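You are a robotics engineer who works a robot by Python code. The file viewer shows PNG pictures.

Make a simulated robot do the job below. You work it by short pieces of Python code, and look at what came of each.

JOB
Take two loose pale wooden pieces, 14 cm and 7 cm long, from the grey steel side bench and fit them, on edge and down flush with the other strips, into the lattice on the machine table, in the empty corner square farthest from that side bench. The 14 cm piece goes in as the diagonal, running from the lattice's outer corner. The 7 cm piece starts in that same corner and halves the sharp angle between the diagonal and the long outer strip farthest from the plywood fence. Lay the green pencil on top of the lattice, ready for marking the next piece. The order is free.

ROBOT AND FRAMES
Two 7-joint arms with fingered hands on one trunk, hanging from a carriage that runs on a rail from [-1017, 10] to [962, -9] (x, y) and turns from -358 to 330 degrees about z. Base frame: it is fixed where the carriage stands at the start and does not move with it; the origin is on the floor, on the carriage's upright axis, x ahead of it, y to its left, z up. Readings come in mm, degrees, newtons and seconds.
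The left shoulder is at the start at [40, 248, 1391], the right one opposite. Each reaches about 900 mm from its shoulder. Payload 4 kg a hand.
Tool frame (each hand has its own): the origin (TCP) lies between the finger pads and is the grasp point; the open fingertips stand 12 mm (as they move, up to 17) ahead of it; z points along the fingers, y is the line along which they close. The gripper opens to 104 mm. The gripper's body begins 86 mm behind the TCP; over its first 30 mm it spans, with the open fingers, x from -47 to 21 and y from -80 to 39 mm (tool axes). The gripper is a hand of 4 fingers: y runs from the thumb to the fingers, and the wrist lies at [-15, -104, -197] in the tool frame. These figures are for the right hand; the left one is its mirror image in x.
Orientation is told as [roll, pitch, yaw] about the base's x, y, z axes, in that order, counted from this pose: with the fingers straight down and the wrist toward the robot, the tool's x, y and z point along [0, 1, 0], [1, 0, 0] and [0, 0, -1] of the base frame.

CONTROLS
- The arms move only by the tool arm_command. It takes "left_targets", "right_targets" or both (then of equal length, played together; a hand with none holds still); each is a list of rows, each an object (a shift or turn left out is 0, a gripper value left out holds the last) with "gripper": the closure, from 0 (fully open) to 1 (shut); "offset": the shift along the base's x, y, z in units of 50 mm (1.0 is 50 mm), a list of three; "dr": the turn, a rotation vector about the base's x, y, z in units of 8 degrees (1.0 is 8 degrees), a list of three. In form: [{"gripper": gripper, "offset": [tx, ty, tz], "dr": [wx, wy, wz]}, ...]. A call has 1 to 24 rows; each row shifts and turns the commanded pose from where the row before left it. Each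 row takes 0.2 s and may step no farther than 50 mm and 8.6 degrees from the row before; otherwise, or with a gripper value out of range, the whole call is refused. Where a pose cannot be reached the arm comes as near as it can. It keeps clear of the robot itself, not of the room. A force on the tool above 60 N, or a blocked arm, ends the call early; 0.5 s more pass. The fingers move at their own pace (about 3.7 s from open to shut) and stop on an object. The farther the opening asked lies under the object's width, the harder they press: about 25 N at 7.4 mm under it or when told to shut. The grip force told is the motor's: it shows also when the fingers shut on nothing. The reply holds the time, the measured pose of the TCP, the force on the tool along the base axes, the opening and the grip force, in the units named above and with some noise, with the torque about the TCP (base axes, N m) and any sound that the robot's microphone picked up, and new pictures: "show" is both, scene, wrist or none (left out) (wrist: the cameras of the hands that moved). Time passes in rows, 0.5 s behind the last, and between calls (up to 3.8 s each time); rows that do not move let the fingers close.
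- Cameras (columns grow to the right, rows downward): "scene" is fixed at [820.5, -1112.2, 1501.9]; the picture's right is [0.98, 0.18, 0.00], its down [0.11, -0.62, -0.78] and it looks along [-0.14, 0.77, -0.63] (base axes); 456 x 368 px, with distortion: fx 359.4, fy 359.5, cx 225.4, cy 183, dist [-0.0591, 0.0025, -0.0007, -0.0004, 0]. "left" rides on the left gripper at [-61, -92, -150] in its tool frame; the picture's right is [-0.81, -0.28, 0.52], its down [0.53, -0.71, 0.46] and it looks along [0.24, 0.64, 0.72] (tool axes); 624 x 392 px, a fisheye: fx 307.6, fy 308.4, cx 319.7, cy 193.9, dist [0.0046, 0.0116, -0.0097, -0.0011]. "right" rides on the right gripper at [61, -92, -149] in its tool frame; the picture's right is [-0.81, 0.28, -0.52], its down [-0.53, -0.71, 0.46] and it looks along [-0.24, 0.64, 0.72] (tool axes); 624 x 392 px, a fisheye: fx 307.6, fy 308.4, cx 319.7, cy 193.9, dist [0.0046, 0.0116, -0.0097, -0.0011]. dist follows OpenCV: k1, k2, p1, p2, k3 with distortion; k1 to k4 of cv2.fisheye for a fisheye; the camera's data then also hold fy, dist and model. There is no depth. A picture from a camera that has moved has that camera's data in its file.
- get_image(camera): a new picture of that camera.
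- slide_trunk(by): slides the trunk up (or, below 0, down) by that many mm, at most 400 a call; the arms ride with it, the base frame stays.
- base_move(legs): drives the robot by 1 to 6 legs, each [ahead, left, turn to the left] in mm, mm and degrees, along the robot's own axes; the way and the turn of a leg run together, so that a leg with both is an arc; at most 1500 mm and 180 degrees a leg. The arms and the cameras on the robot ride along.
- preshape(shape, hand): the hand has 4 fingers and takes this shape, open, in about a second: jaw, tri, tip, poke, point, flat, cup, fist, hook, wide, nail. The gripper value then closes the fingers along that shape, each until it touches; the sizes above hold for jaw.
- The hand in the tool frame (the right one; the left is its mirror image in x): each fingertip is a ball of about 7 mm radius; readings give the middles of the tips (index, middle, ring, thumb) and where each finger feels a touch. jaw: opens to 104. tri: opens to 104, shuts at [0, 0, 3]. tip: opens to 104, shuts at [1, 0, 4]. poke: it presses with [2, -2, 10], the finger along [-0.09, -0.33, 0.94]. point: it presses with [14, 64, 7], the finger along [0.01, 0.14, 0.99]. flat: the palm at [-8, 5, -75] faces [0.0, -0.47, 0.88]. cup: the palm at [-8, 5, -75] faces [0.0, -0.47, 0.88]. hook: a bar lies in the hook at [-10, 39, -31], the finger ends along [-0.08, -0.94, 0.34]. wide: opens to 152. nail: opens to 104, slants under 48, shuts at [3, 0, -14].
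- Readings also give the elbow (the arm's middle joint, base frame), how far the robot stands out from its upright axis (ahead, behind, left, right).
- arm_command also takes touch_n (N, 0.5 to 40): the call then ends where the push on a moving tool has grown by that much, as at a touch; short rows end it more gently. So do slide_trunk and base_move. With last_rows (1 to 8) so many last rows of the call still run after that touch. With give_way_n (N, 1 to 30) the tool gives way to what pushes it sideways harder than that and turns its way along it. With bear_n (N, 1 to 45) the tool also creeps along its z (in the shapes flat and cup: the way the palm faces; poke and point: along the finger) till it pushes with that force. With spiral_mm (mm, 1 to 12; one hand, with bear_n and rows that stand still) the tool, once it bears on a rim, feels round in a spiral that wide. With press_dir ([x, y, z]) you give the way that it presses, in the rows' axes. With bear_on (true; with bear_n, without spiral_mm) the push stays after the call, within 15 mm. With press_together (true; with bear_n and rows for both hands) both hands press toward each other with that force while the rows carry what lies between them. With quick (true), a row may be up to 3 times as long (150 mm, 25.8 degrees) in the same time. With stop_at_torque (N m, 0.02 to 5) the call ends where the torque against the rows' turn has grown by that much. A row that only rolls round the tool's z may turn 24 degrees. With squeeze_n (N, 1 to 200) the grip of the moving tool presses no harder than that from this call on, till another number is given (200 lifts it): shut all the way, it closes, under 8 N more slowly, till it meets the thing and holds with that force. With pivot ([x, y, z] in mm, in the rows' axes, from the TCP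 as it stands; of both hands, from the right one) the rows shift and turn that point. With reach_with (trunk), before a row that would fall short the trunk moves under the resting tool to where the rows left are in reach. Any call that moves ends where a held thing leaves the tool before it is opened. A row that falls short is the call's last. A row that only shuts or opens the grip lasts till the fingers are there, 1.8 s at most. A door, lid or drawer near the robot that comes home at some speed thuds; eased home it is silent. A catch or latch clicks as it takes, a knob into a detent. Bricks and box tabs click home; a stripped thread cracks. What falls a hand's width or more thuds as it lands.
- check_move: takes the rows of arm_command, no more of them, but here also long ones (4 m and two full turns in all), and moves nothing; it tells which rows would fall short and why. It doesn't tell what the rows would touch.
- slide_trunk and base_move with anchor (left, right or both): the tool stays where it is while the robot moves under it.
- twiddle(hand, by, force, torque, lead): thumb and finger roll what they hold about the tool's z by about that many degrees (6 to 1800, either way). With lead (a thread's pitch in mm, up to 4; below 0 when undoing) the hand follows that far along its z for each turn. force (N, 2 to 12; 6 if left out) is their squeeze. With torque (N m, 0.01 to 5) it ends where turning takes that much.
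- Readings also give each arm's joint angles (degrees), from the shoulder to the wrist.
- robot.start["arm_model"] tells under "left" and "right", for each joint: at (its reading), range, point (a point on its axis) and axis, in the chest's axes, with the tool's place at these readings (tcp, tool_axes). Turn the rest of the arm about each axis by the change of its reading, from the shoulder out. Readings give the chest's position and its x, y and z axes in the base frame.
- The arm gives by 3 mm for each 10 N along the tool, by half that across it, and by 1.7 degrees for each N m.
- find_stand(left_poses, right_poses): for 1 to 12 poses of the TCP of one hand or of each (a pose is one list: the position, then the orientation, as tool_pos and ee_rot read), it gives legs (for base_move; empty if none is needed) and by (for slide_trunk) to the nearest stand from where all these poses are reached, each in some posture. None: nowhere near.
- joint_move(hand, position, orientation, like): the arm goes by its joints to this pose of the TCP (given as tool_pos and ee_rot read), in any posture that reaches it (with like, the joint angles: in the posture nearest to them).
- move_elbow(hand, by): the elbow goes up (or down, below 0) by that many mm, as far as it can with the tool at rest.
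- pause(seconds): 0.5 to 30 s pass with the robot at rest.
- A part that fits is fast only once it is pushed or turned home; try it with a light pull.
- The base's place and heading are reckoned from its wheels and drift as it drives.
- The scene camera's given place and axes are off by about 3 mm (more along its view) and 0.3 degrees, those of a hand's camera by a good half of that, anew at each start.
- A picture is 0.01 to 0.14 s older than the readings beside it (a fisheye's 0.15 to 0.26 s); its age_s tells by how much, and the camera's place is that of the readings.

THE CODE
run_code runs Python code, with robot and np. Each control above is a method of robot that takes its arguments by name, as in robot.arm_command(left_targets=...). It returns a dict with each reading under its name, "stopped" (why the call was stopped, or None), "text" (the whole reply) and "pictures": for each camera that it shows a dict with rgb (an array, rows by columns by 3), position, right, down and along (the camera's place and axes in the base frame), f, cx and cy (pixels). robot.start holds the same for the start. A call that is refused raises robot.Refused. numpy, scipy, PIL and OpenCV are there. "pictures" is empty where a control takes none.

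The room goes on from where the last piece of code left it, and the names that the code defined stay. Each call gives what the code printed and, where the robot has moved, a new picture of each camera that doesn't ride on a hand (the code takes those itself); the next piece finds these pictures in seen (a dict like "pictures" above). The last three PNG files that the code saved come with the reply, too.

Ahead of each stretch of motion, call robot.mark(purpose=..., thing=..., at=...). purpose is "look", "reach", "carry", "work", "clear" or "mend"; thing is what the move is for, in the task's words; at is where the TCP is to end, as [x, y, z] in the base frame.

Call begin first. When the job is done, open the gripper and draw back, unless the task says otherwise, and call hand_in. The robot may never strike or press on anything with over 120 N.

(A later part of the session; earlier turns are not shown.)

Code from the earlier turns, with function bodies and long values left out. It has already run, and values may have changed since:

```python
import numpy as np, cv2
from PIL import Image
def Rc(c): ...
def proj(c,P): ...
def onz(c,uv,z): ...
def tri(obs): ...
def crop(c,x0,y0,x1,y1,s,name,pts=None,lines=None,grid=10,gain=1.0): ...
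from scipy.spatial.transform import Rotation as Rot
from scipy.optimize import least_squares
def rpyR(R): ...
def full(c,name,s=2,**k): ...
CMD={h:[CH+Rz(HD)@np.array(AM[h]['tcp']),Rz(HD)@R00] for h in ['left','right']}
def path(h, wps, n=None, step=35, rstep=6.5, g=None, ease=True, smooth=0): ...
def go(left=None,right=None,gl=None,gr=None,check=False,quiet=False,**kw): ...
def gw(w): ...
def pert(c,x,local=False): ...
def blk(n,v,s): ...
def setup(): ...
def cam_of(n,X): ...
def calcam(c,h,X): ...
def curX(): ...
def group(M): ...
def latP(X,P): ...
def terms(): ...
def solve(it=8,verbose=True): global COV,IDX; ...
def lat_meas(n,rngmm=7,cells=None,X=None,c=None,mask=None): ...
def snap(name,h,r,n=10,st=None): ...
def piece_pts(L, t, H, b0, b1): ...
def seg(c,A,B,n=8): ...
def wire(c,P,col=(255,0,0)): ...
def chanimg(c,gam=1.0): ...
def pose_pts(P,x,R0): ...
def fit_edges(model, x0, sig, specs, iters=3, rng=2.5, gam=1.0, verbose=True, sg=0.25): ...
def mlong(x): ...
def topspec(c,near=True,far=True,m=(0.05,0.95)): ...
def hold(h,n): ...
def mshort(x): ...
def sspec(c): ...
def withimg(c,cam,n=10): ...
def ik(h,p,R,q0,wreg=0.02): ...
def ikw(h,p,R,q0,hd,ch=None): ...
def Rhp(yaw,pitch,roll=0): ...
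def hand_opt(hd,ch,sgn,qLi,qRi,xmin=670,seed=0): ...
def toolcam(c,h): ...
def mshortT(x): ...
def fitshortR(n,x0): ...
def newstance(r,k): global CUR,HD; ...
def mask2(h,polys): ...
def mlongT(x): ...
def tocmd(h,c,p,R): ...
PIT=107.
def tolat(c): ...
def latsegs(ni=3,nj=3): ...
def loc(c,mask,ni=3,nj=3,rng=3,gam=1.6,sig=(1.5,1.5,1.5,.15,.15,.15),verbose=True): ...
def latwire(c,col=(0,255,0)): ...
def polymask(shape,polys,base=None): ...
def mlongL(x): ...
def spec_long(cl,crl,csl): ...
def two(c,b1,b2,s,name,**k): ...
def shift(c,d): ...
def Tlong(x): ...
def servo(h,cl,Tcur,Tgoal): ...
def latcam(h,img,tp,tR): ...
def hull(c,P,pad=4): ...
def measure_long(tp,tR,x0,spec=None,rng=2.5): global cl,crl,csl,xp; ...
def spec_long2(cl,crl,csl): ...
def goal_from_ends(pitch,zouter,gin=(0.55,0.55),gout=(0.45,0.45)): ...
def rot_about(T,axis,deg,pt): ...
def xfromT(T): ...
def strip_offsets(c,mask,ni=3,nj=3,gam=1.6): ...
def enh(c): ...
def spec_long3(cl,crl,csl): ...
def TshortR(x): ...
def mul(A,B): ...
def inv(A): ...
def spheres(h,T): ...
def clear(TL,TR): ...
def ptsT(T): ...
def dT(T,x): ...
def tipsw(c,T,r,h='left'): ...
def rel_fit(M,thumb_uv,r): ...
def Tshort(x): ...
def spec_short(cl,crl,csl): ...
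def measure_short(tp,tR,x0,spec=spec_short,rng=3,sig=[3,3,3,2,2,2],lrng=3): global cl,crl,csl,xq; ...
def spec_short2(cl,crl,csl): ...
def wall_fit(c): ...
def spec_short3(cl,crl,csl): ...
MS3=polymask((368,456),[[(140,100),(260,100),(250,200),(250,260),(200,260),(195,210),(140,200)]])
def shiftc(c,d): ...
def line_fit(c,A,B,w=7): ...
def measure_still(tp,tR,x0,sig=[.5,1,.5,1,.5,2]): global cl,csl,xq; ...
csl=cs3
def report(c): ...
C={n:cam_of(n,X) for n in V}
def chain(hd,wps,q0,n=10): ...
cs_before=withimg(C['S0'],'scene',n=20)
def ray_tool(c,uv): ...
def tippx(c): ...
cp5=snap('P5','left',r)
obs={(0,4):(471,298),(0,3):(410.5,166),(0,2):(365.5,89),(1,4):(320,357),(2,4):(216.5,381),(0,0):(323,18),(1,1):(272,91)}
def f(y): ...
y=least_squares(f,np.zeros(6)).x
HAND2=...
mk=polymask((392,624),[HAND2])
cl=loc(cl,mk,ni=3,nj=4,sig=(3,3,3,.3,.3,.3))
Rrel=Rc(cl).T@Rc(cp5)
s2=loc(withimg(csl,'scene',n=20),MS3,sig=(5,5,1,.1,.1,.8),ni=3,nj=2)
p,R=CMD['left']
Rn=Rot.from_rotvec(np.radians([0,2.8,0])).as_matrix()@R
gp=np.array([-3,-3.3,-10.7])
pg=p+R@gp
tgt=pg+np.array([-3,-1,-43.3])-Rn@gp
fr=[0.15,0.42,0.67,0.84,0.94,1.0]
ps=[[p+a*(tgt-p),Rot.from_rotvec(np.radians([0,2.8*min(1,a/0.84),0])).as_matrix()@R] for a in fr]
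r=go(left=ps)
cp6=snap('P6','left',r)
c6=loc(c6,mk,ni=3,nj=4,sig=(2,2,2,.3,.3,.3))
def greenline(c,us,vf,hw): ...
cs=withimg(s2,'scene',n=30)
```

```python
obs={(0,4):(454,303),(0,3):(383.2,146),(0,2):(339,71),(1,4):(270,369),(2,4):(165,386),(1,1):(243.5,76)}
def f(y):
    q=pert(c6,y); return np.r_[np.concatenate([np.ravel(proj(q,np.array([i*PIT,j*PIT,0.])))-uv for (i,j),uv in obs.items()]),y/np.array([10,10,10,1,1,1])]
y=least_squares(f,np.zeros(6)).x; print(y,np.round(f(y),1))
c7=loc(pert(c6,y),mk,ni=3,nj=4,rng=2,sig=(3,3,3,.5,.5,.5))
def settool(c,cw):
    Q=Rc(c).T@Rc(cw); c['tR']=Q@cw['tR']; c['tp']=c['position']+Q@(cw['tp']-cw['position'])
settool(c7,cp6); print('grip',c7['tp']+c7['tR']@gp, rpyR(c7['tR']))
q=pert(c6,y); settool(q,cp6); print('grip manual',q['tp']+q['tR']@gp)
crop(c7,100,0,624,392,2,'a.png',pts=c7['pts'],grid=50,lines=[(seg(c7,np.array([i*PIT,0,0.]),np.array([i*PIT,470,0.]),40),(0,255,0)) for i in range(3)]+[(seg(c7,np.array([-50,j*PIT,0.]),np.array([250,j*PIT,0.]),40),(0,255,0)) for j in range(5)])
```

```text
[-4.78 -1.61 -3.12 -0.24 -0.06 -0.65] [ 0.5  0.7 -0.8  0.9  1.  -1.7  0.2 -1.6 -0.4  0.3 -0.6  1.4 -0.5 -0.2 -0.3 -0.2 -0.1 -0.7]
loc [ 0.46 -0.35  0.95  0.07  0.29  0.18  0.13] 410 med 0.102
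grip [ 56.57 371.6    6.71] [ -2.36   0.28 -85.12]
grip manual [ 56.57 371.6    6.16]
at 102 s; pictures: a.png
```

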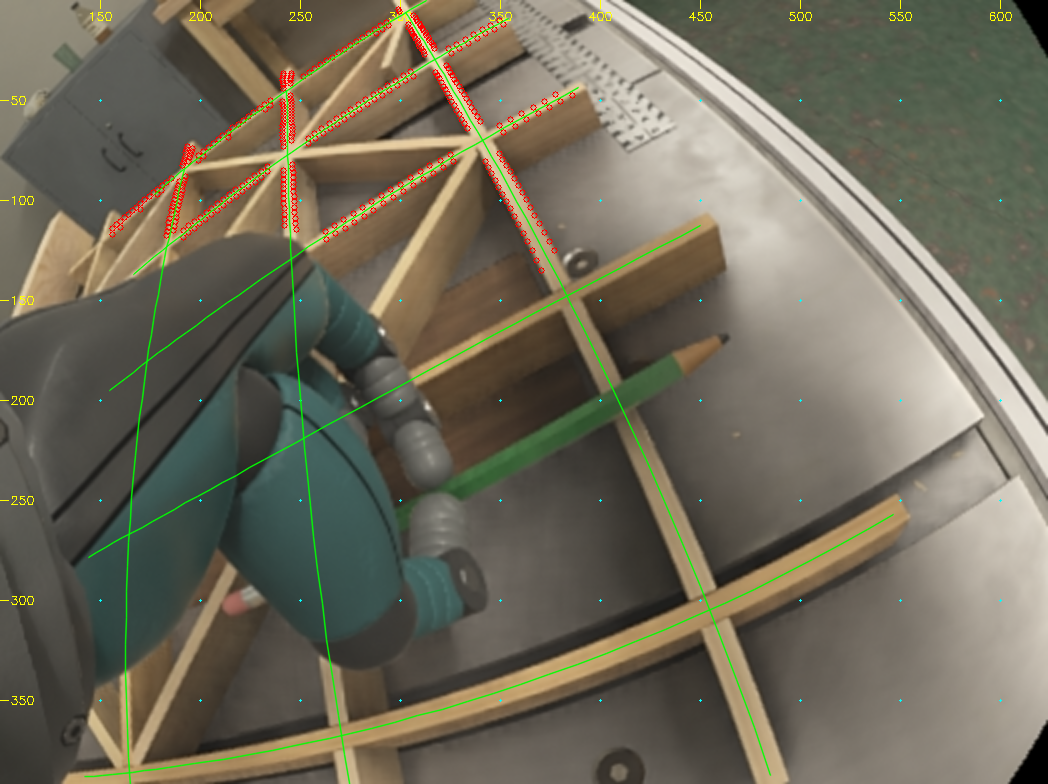

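```python
for nm,u1,u2 in (('tip',(464.0,167.7),(216.0,179.7)),('end',(211.5,303.5),(281.0,185.0)),('cone base',(438.8,182),(221.7,180.1)),('ferrule/eraser',(220.5,299.7),(277.0,184.6))):
    print(nm,tri([(c7,u1),(cs,u2)]))
L=greenline(c7,range(345,435,5),lambda u:237-(u-340)*0.56,11)
P=np.array([np.ravel(onz(c7,p,0)) for p in L]); print(np.polyfit(P[:,0],P[:,1],1),c7['position'])
```

```text
tip (array([-34.16, 367.48,   7.77]), [array([-1.01,  0.75]), array([-0.24, -0.07])])
end (array([143.11, 377.94,   7.48]), [array([ 0.57, -0.3 ]), array([ 0.14, -0.1 ])])
cone base (array([-18.35, 368.2 ,   8.03]), [array([-0.88,  0.64]), array([-0.21, -0.04])])
ferrule/eraser (array([132.92, 377.87,   7.88]), [array([ 1.48, -0.8 ]), array([ 0.35, -0.24])])
[  0.07 364.25] [ -3.72 455.17 149.4 ]
at 102 s; pictures: none, as the robot has not moved
```

```python
p=CMD['left'][0]
robot.mark(purpose='carry',thing='green pencil',at=[760,-361,875])
r=go(left=path('left',[(p+[0,0,-4.0],None)],n=3,ease=False),touch_n=1.5)
cp7=snap('P7','left',r)
c8=shift(c7,cp7['tp']-cp6['tp']); c8['rgb']=cp7['rgb']
c8=loc(c8,mk,ni=5,nj=5,rng=2.5,sig=(2,2,2,.4,.4,.4)); print('grip',c8['tp']+c8['tR']@gp)
crop(c8,190,130,490,340,4,'a.png',grid=10)
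cs=withimg(s2,'scene',n=20); crop(cs,210,160,290,205,15,'b.png',grid=10)
```

```text
t 103.0 stopped: stopped in row 3 (left hand): the force on the tool changed by as much as was asked; the commanded pose now lies on the row's line, as far along as the tool got
left pos [760.9, -361.1, 876.2] rot [-2.6, 0.4, -85.6] F [-0.2, 0.3, 1.0] T [-0.01, -0.03, -0.02] w 2.0 g 5.4
   tips [[-3.6, 6.2, -14.0], [7.7, -2.7, -57.8], [26.0, -5.3, -63.6], [-3.6, -12.3, -15.1]] q [2.7, 50.1, -10.2, 121.8, 44.2, -69.2, 17.3] elb [822.7, 86.3, 998.8]
left_touch [[-1.1, 0.2, -10.3], None, None, [-2.2, -5.8, -12.1]]
left joints allow a turn about the tool's z of [200.0, -70.0]
stopped in row 3 (left hand) the force on the tool changed by as much as was asked; the commanded pose now lies on the row's line, as far along as the tool got
base [328.4, -3.0, -70.5] chest [329.2, -3.6, 1210.6]
left cmd [ 760.9 -361.1  876.2] [ -2.6   0.4 -85.6] fk [ 757.95 -361.36  877.37] [ -2.6    0.27 -85.74]
loc [ 0.67 -0.11 -2.03 -0.08 -0.05  0.01  0.14] 592 med 0.137
grip [ 57.11 371.05   2.43]
at 103 s; pictures: scene, a.png, b.png
```

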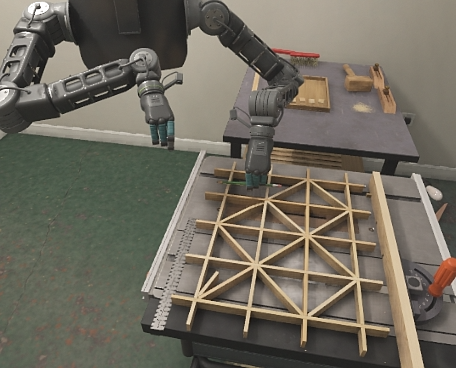

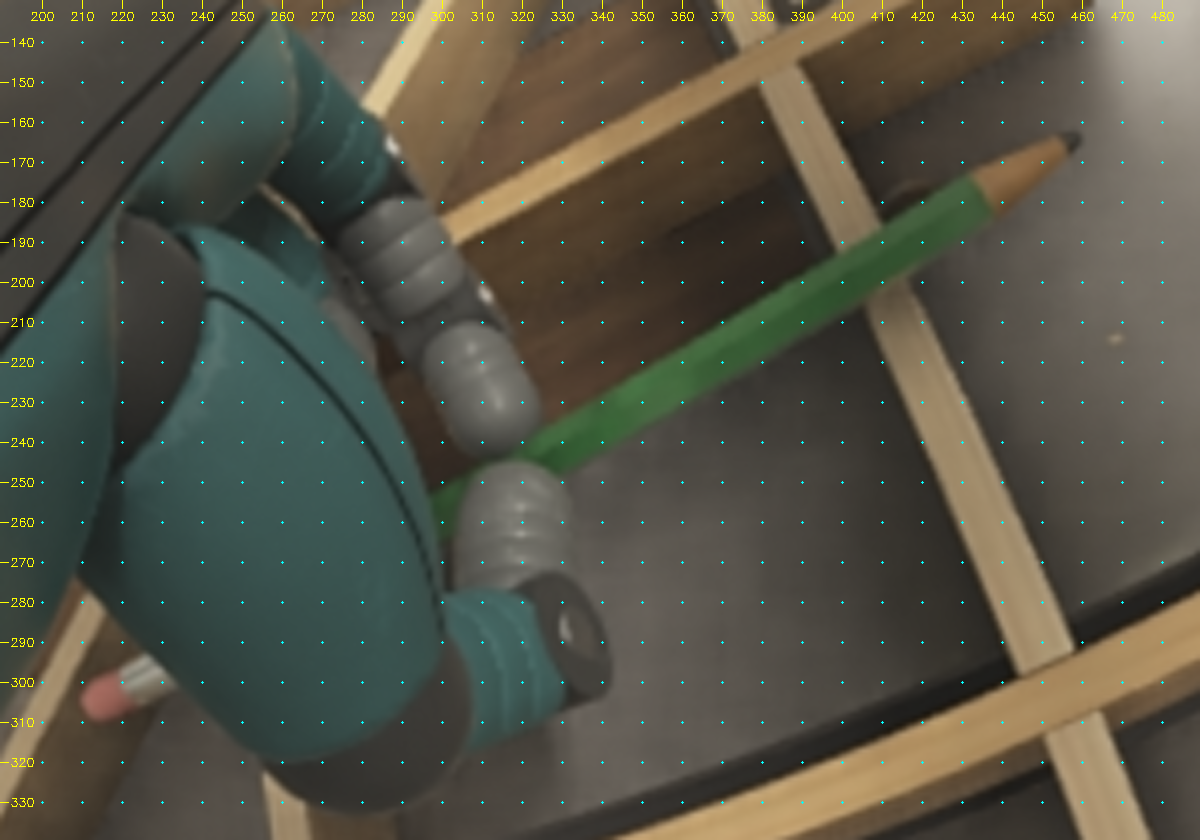

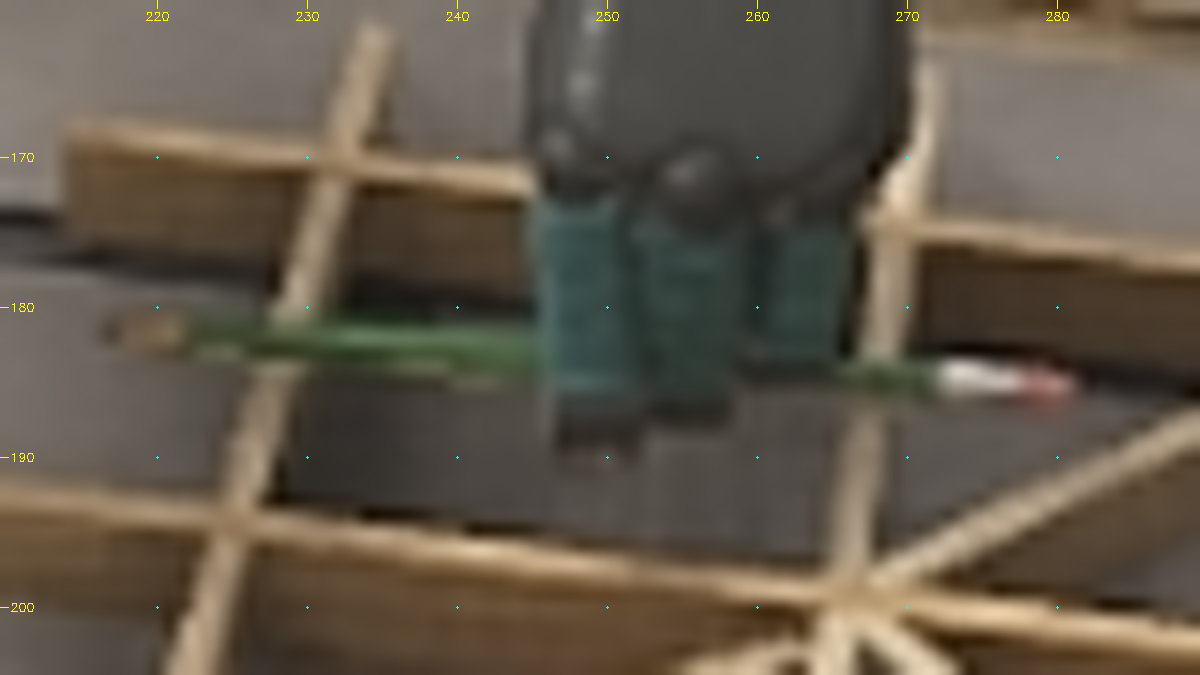

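```python
p,R=CMD['left']
robot.mark(purpose='clear',thing='green pencil',at=(p+[0,0,115]).round().tolist())
dz=[0,0,0,0,6,22,52,84,106,115]
ps=[[p+[0,0,d],R] for d in dz]
gl=[gw(17)]*5+[gw(44)]*5
go(left=ps,gl=gl,check=True)
r=go(left=ps,gl=gl)
print([l for l in r['text'].split('\n') if 'sound' in l or 'heard' in l])
cp8=snap('P8','left',r)
full(cp8,'a.png')
cs=withimg(s2,'scene',n=30); crop(cs,150,140,400,365,5,'b.png',grid=50)
```

```text
every row is in reach
left fingertips at the last pose, as now bent (base frame): [[757.0, -367.0, 1006.0], [770.0, -357.0, 1048.0], [787.0, -354.0, 1054.0], [757.0, -349.0, 1007.0]]
t 106.1 stopped: None
left pos [759.0, -359.9, 991.8] rot [-2.6, 0.4, -85.6] F [-0.1, -0.9, -0.3] T [-0.01, 0.0, -0.01] w 43.6 g 0.2
   tips [[-0.6, 29.1, -14.0], [9.2, -2.8, -47.7], [24.7, -6.8, -54.8], [-0.6, -29.8, -14.7]] q [15.5, 53.5, -6.8, 127.0, 54.6, -83.9, 21.2] elb [846.9, 50.3, 1028.5]
left joints allow a turn about the tool's z of [200.0, -130.0]
base [328.4, -3.0, -70.5] chest [329.1, -3.6, 1210.6]
left cmd [ 760.9 -361.1  991.2] [ -2.6   0.4 -85.6] fk [ 757.7  -360.23  992.55] [ -2.45   0.32 -85.8 ]
[]
at 106 s; pictures: scene, a.png, b.png
```

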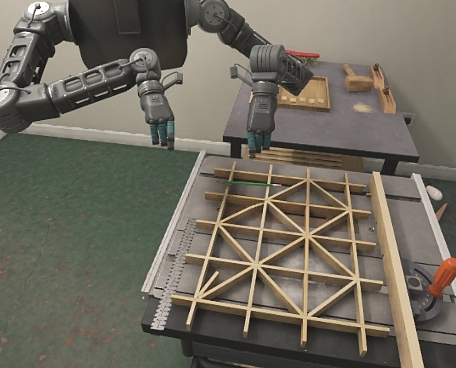

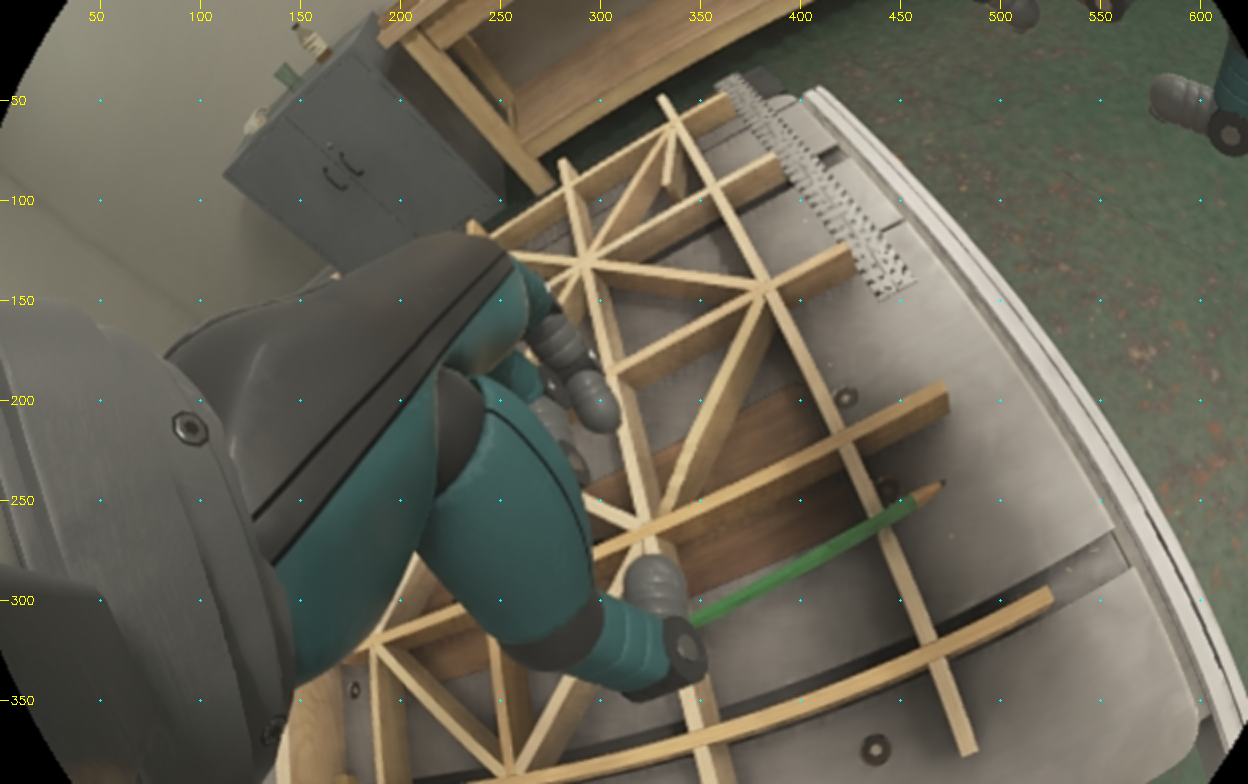

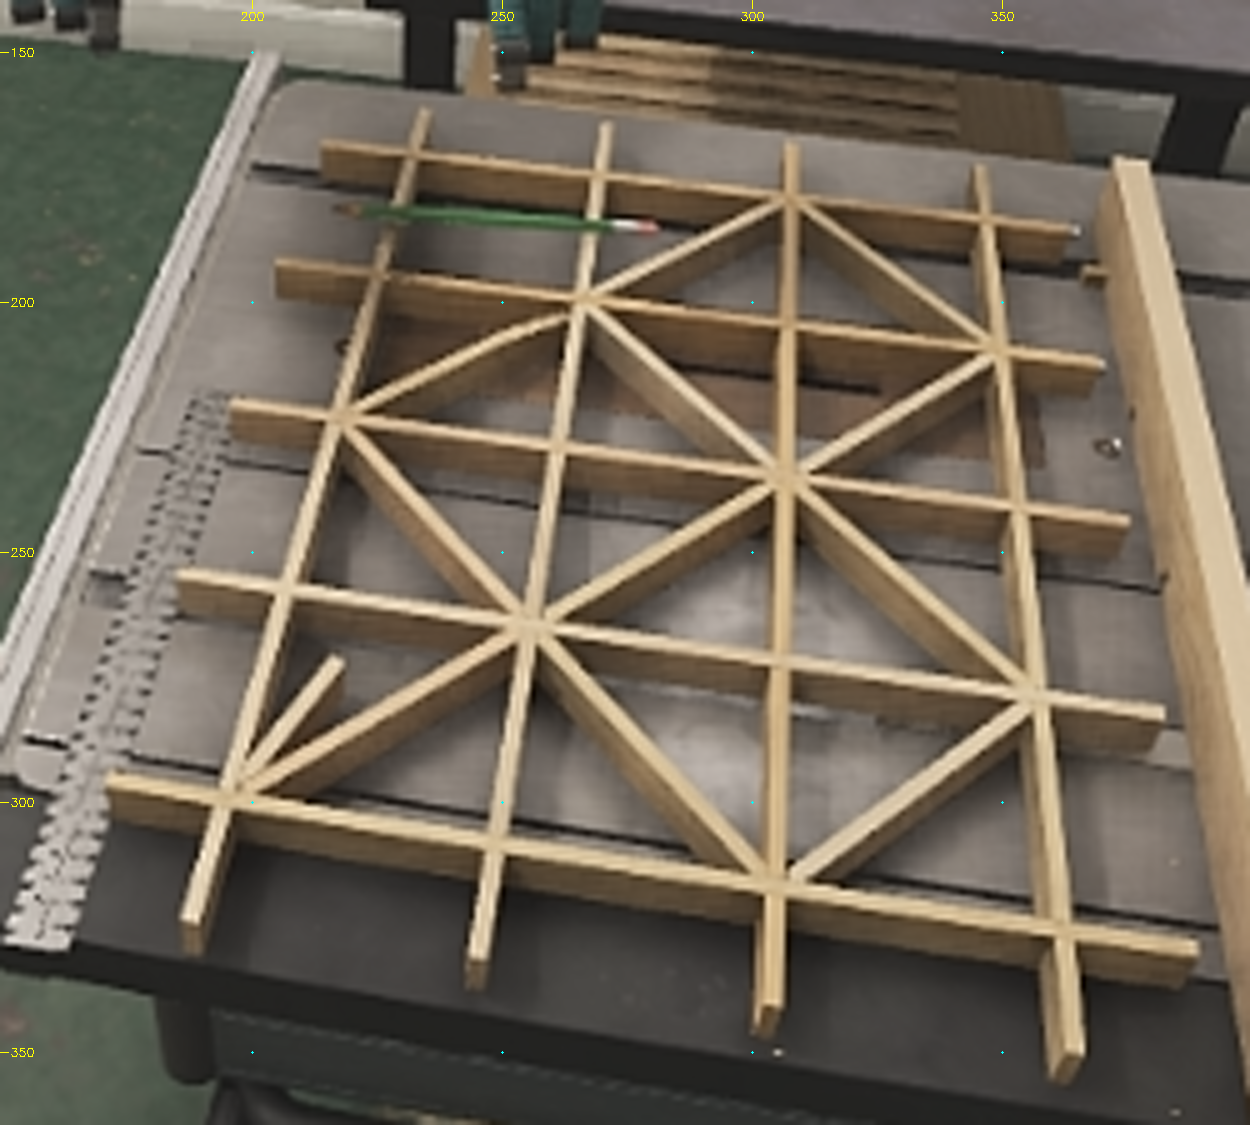

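```python
sf=loc(withimg(csl,'scene',n=30),MS3,sig=(5,5,1,.1,.1,.8),ni=3,nj=2); report(sf)
a=C['S0']['rgb'].astype(float); b=sf['rgb'].astype(float); a0=cs_before['rgb'].astype(float)
up=lambda im:cv2.resize(np.clip(im,0,255).astype(np.uint8),None,fx=2,fy=2,interpolation=cv2.INTER_CUBIC)
Image.fromarray(np.hstack([up(a),up(b)])).save('a.png')
Image.fromarray(np.hstack([up(np.abs(a-b)*4),up(np.abs(a0-b)*4)])).save('b.png')
crop(sf,180,245,270,320,12,'c.png',grid=0)
```

```text
loc [ 0.34  0.07  0.14 -0.01  0.02  0.02 -0.01] 207 med 0.089
strip 89.89 diag 45.41 short 68.41  angles 21.49 22.99
at 106 s; pictures: a.png, b.png, c.png
```

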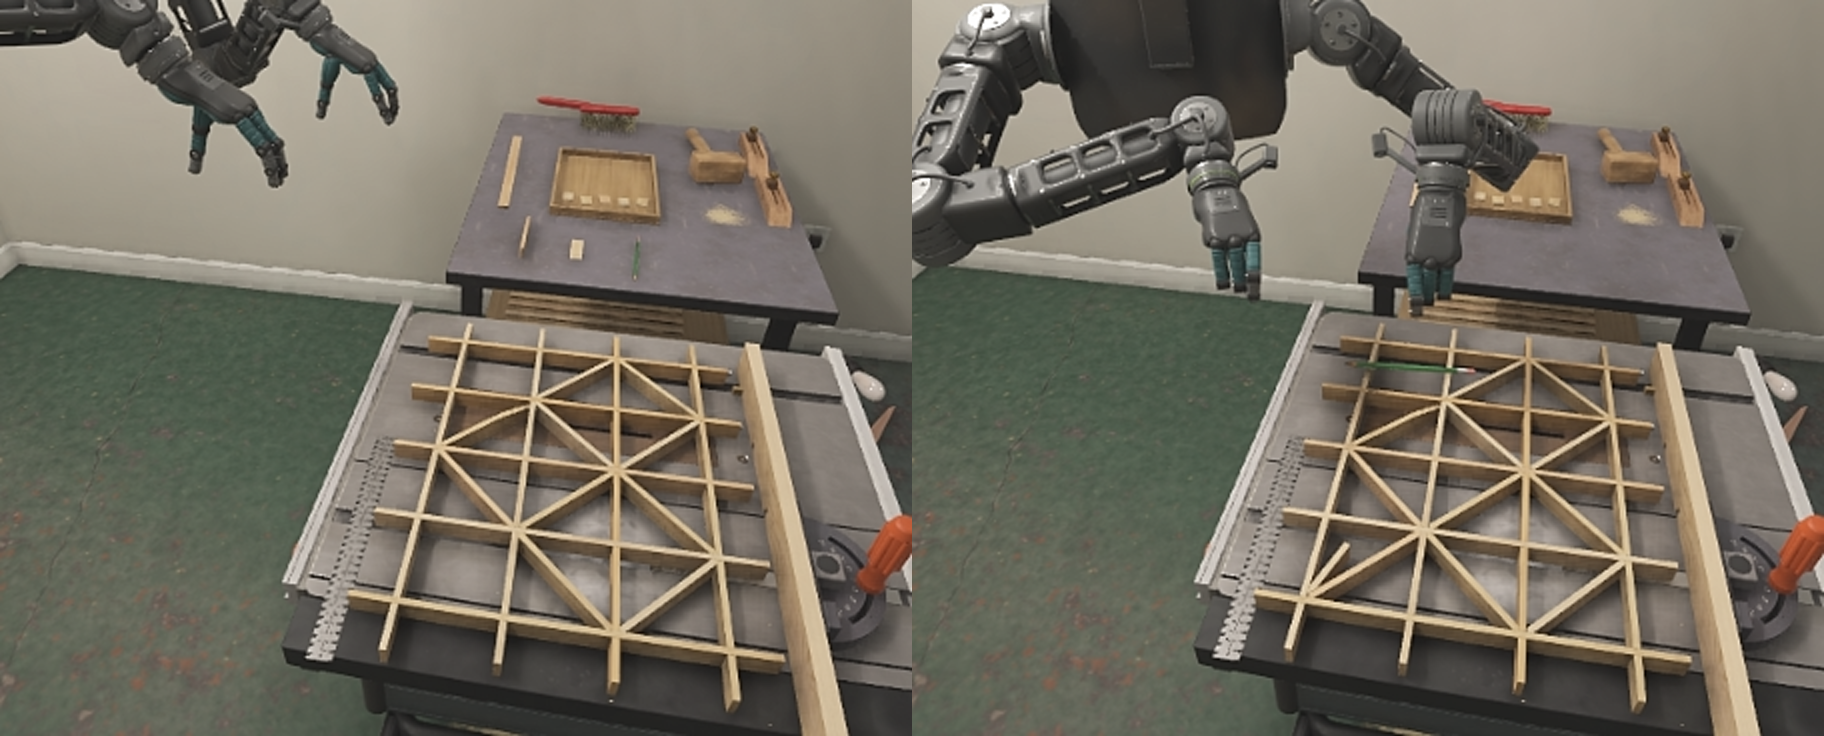

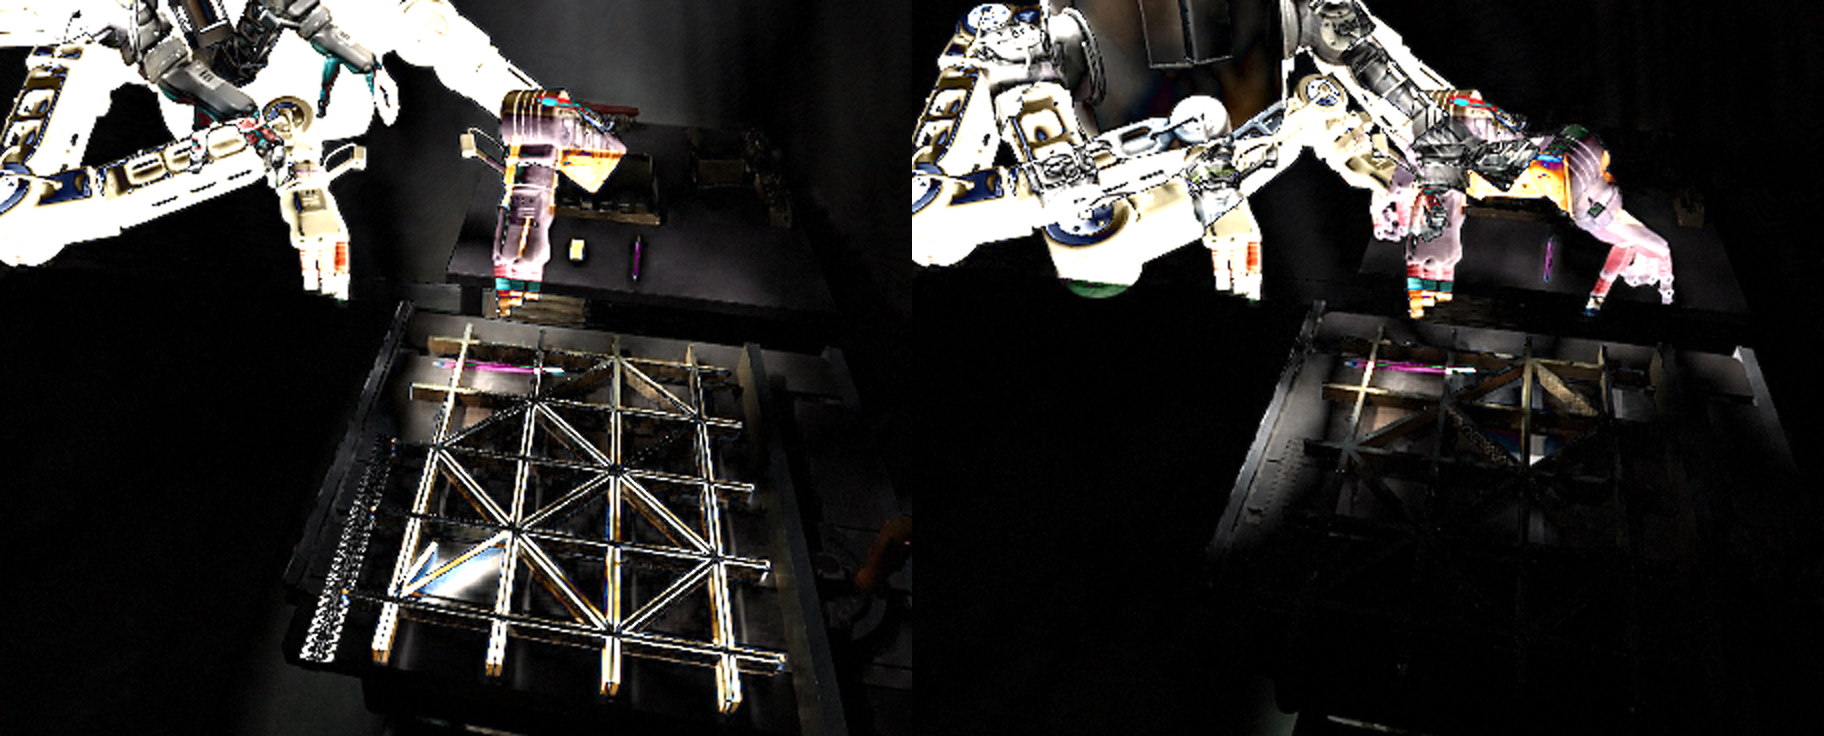

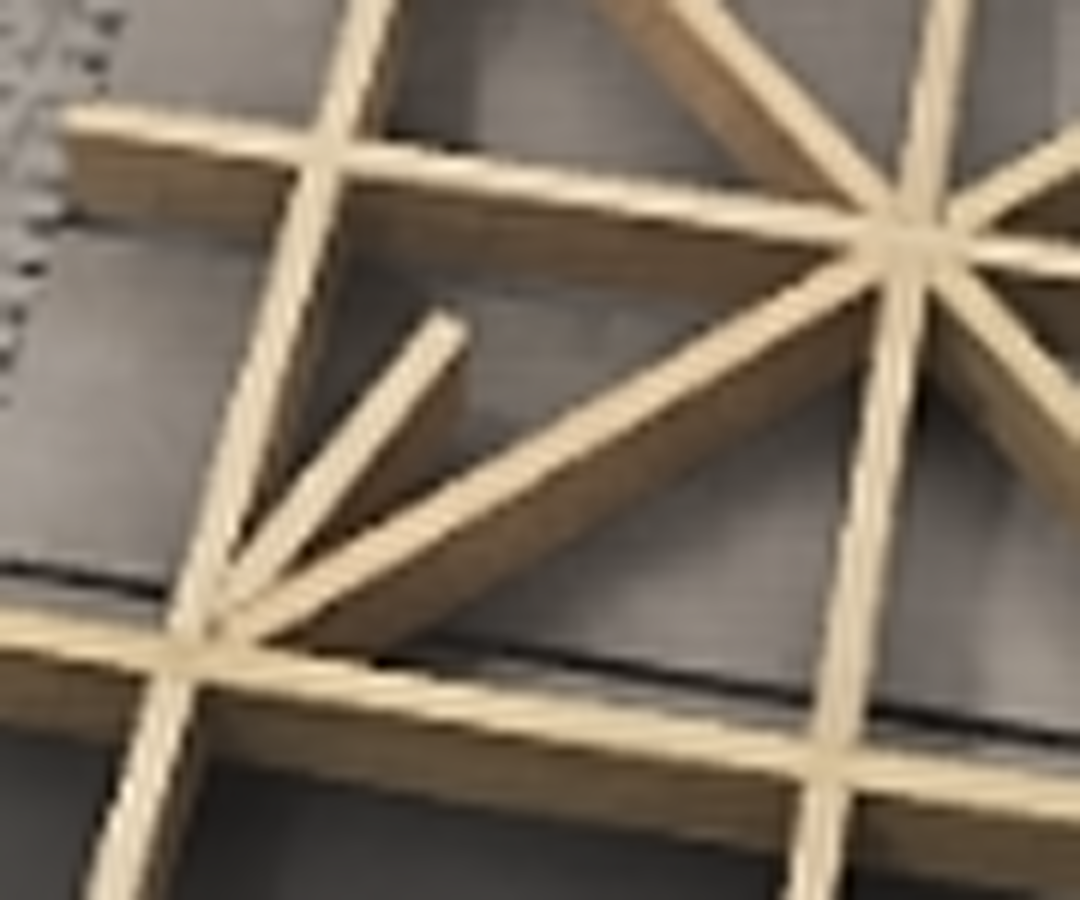

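Request:
hand_in()

```text
Handed in.
```

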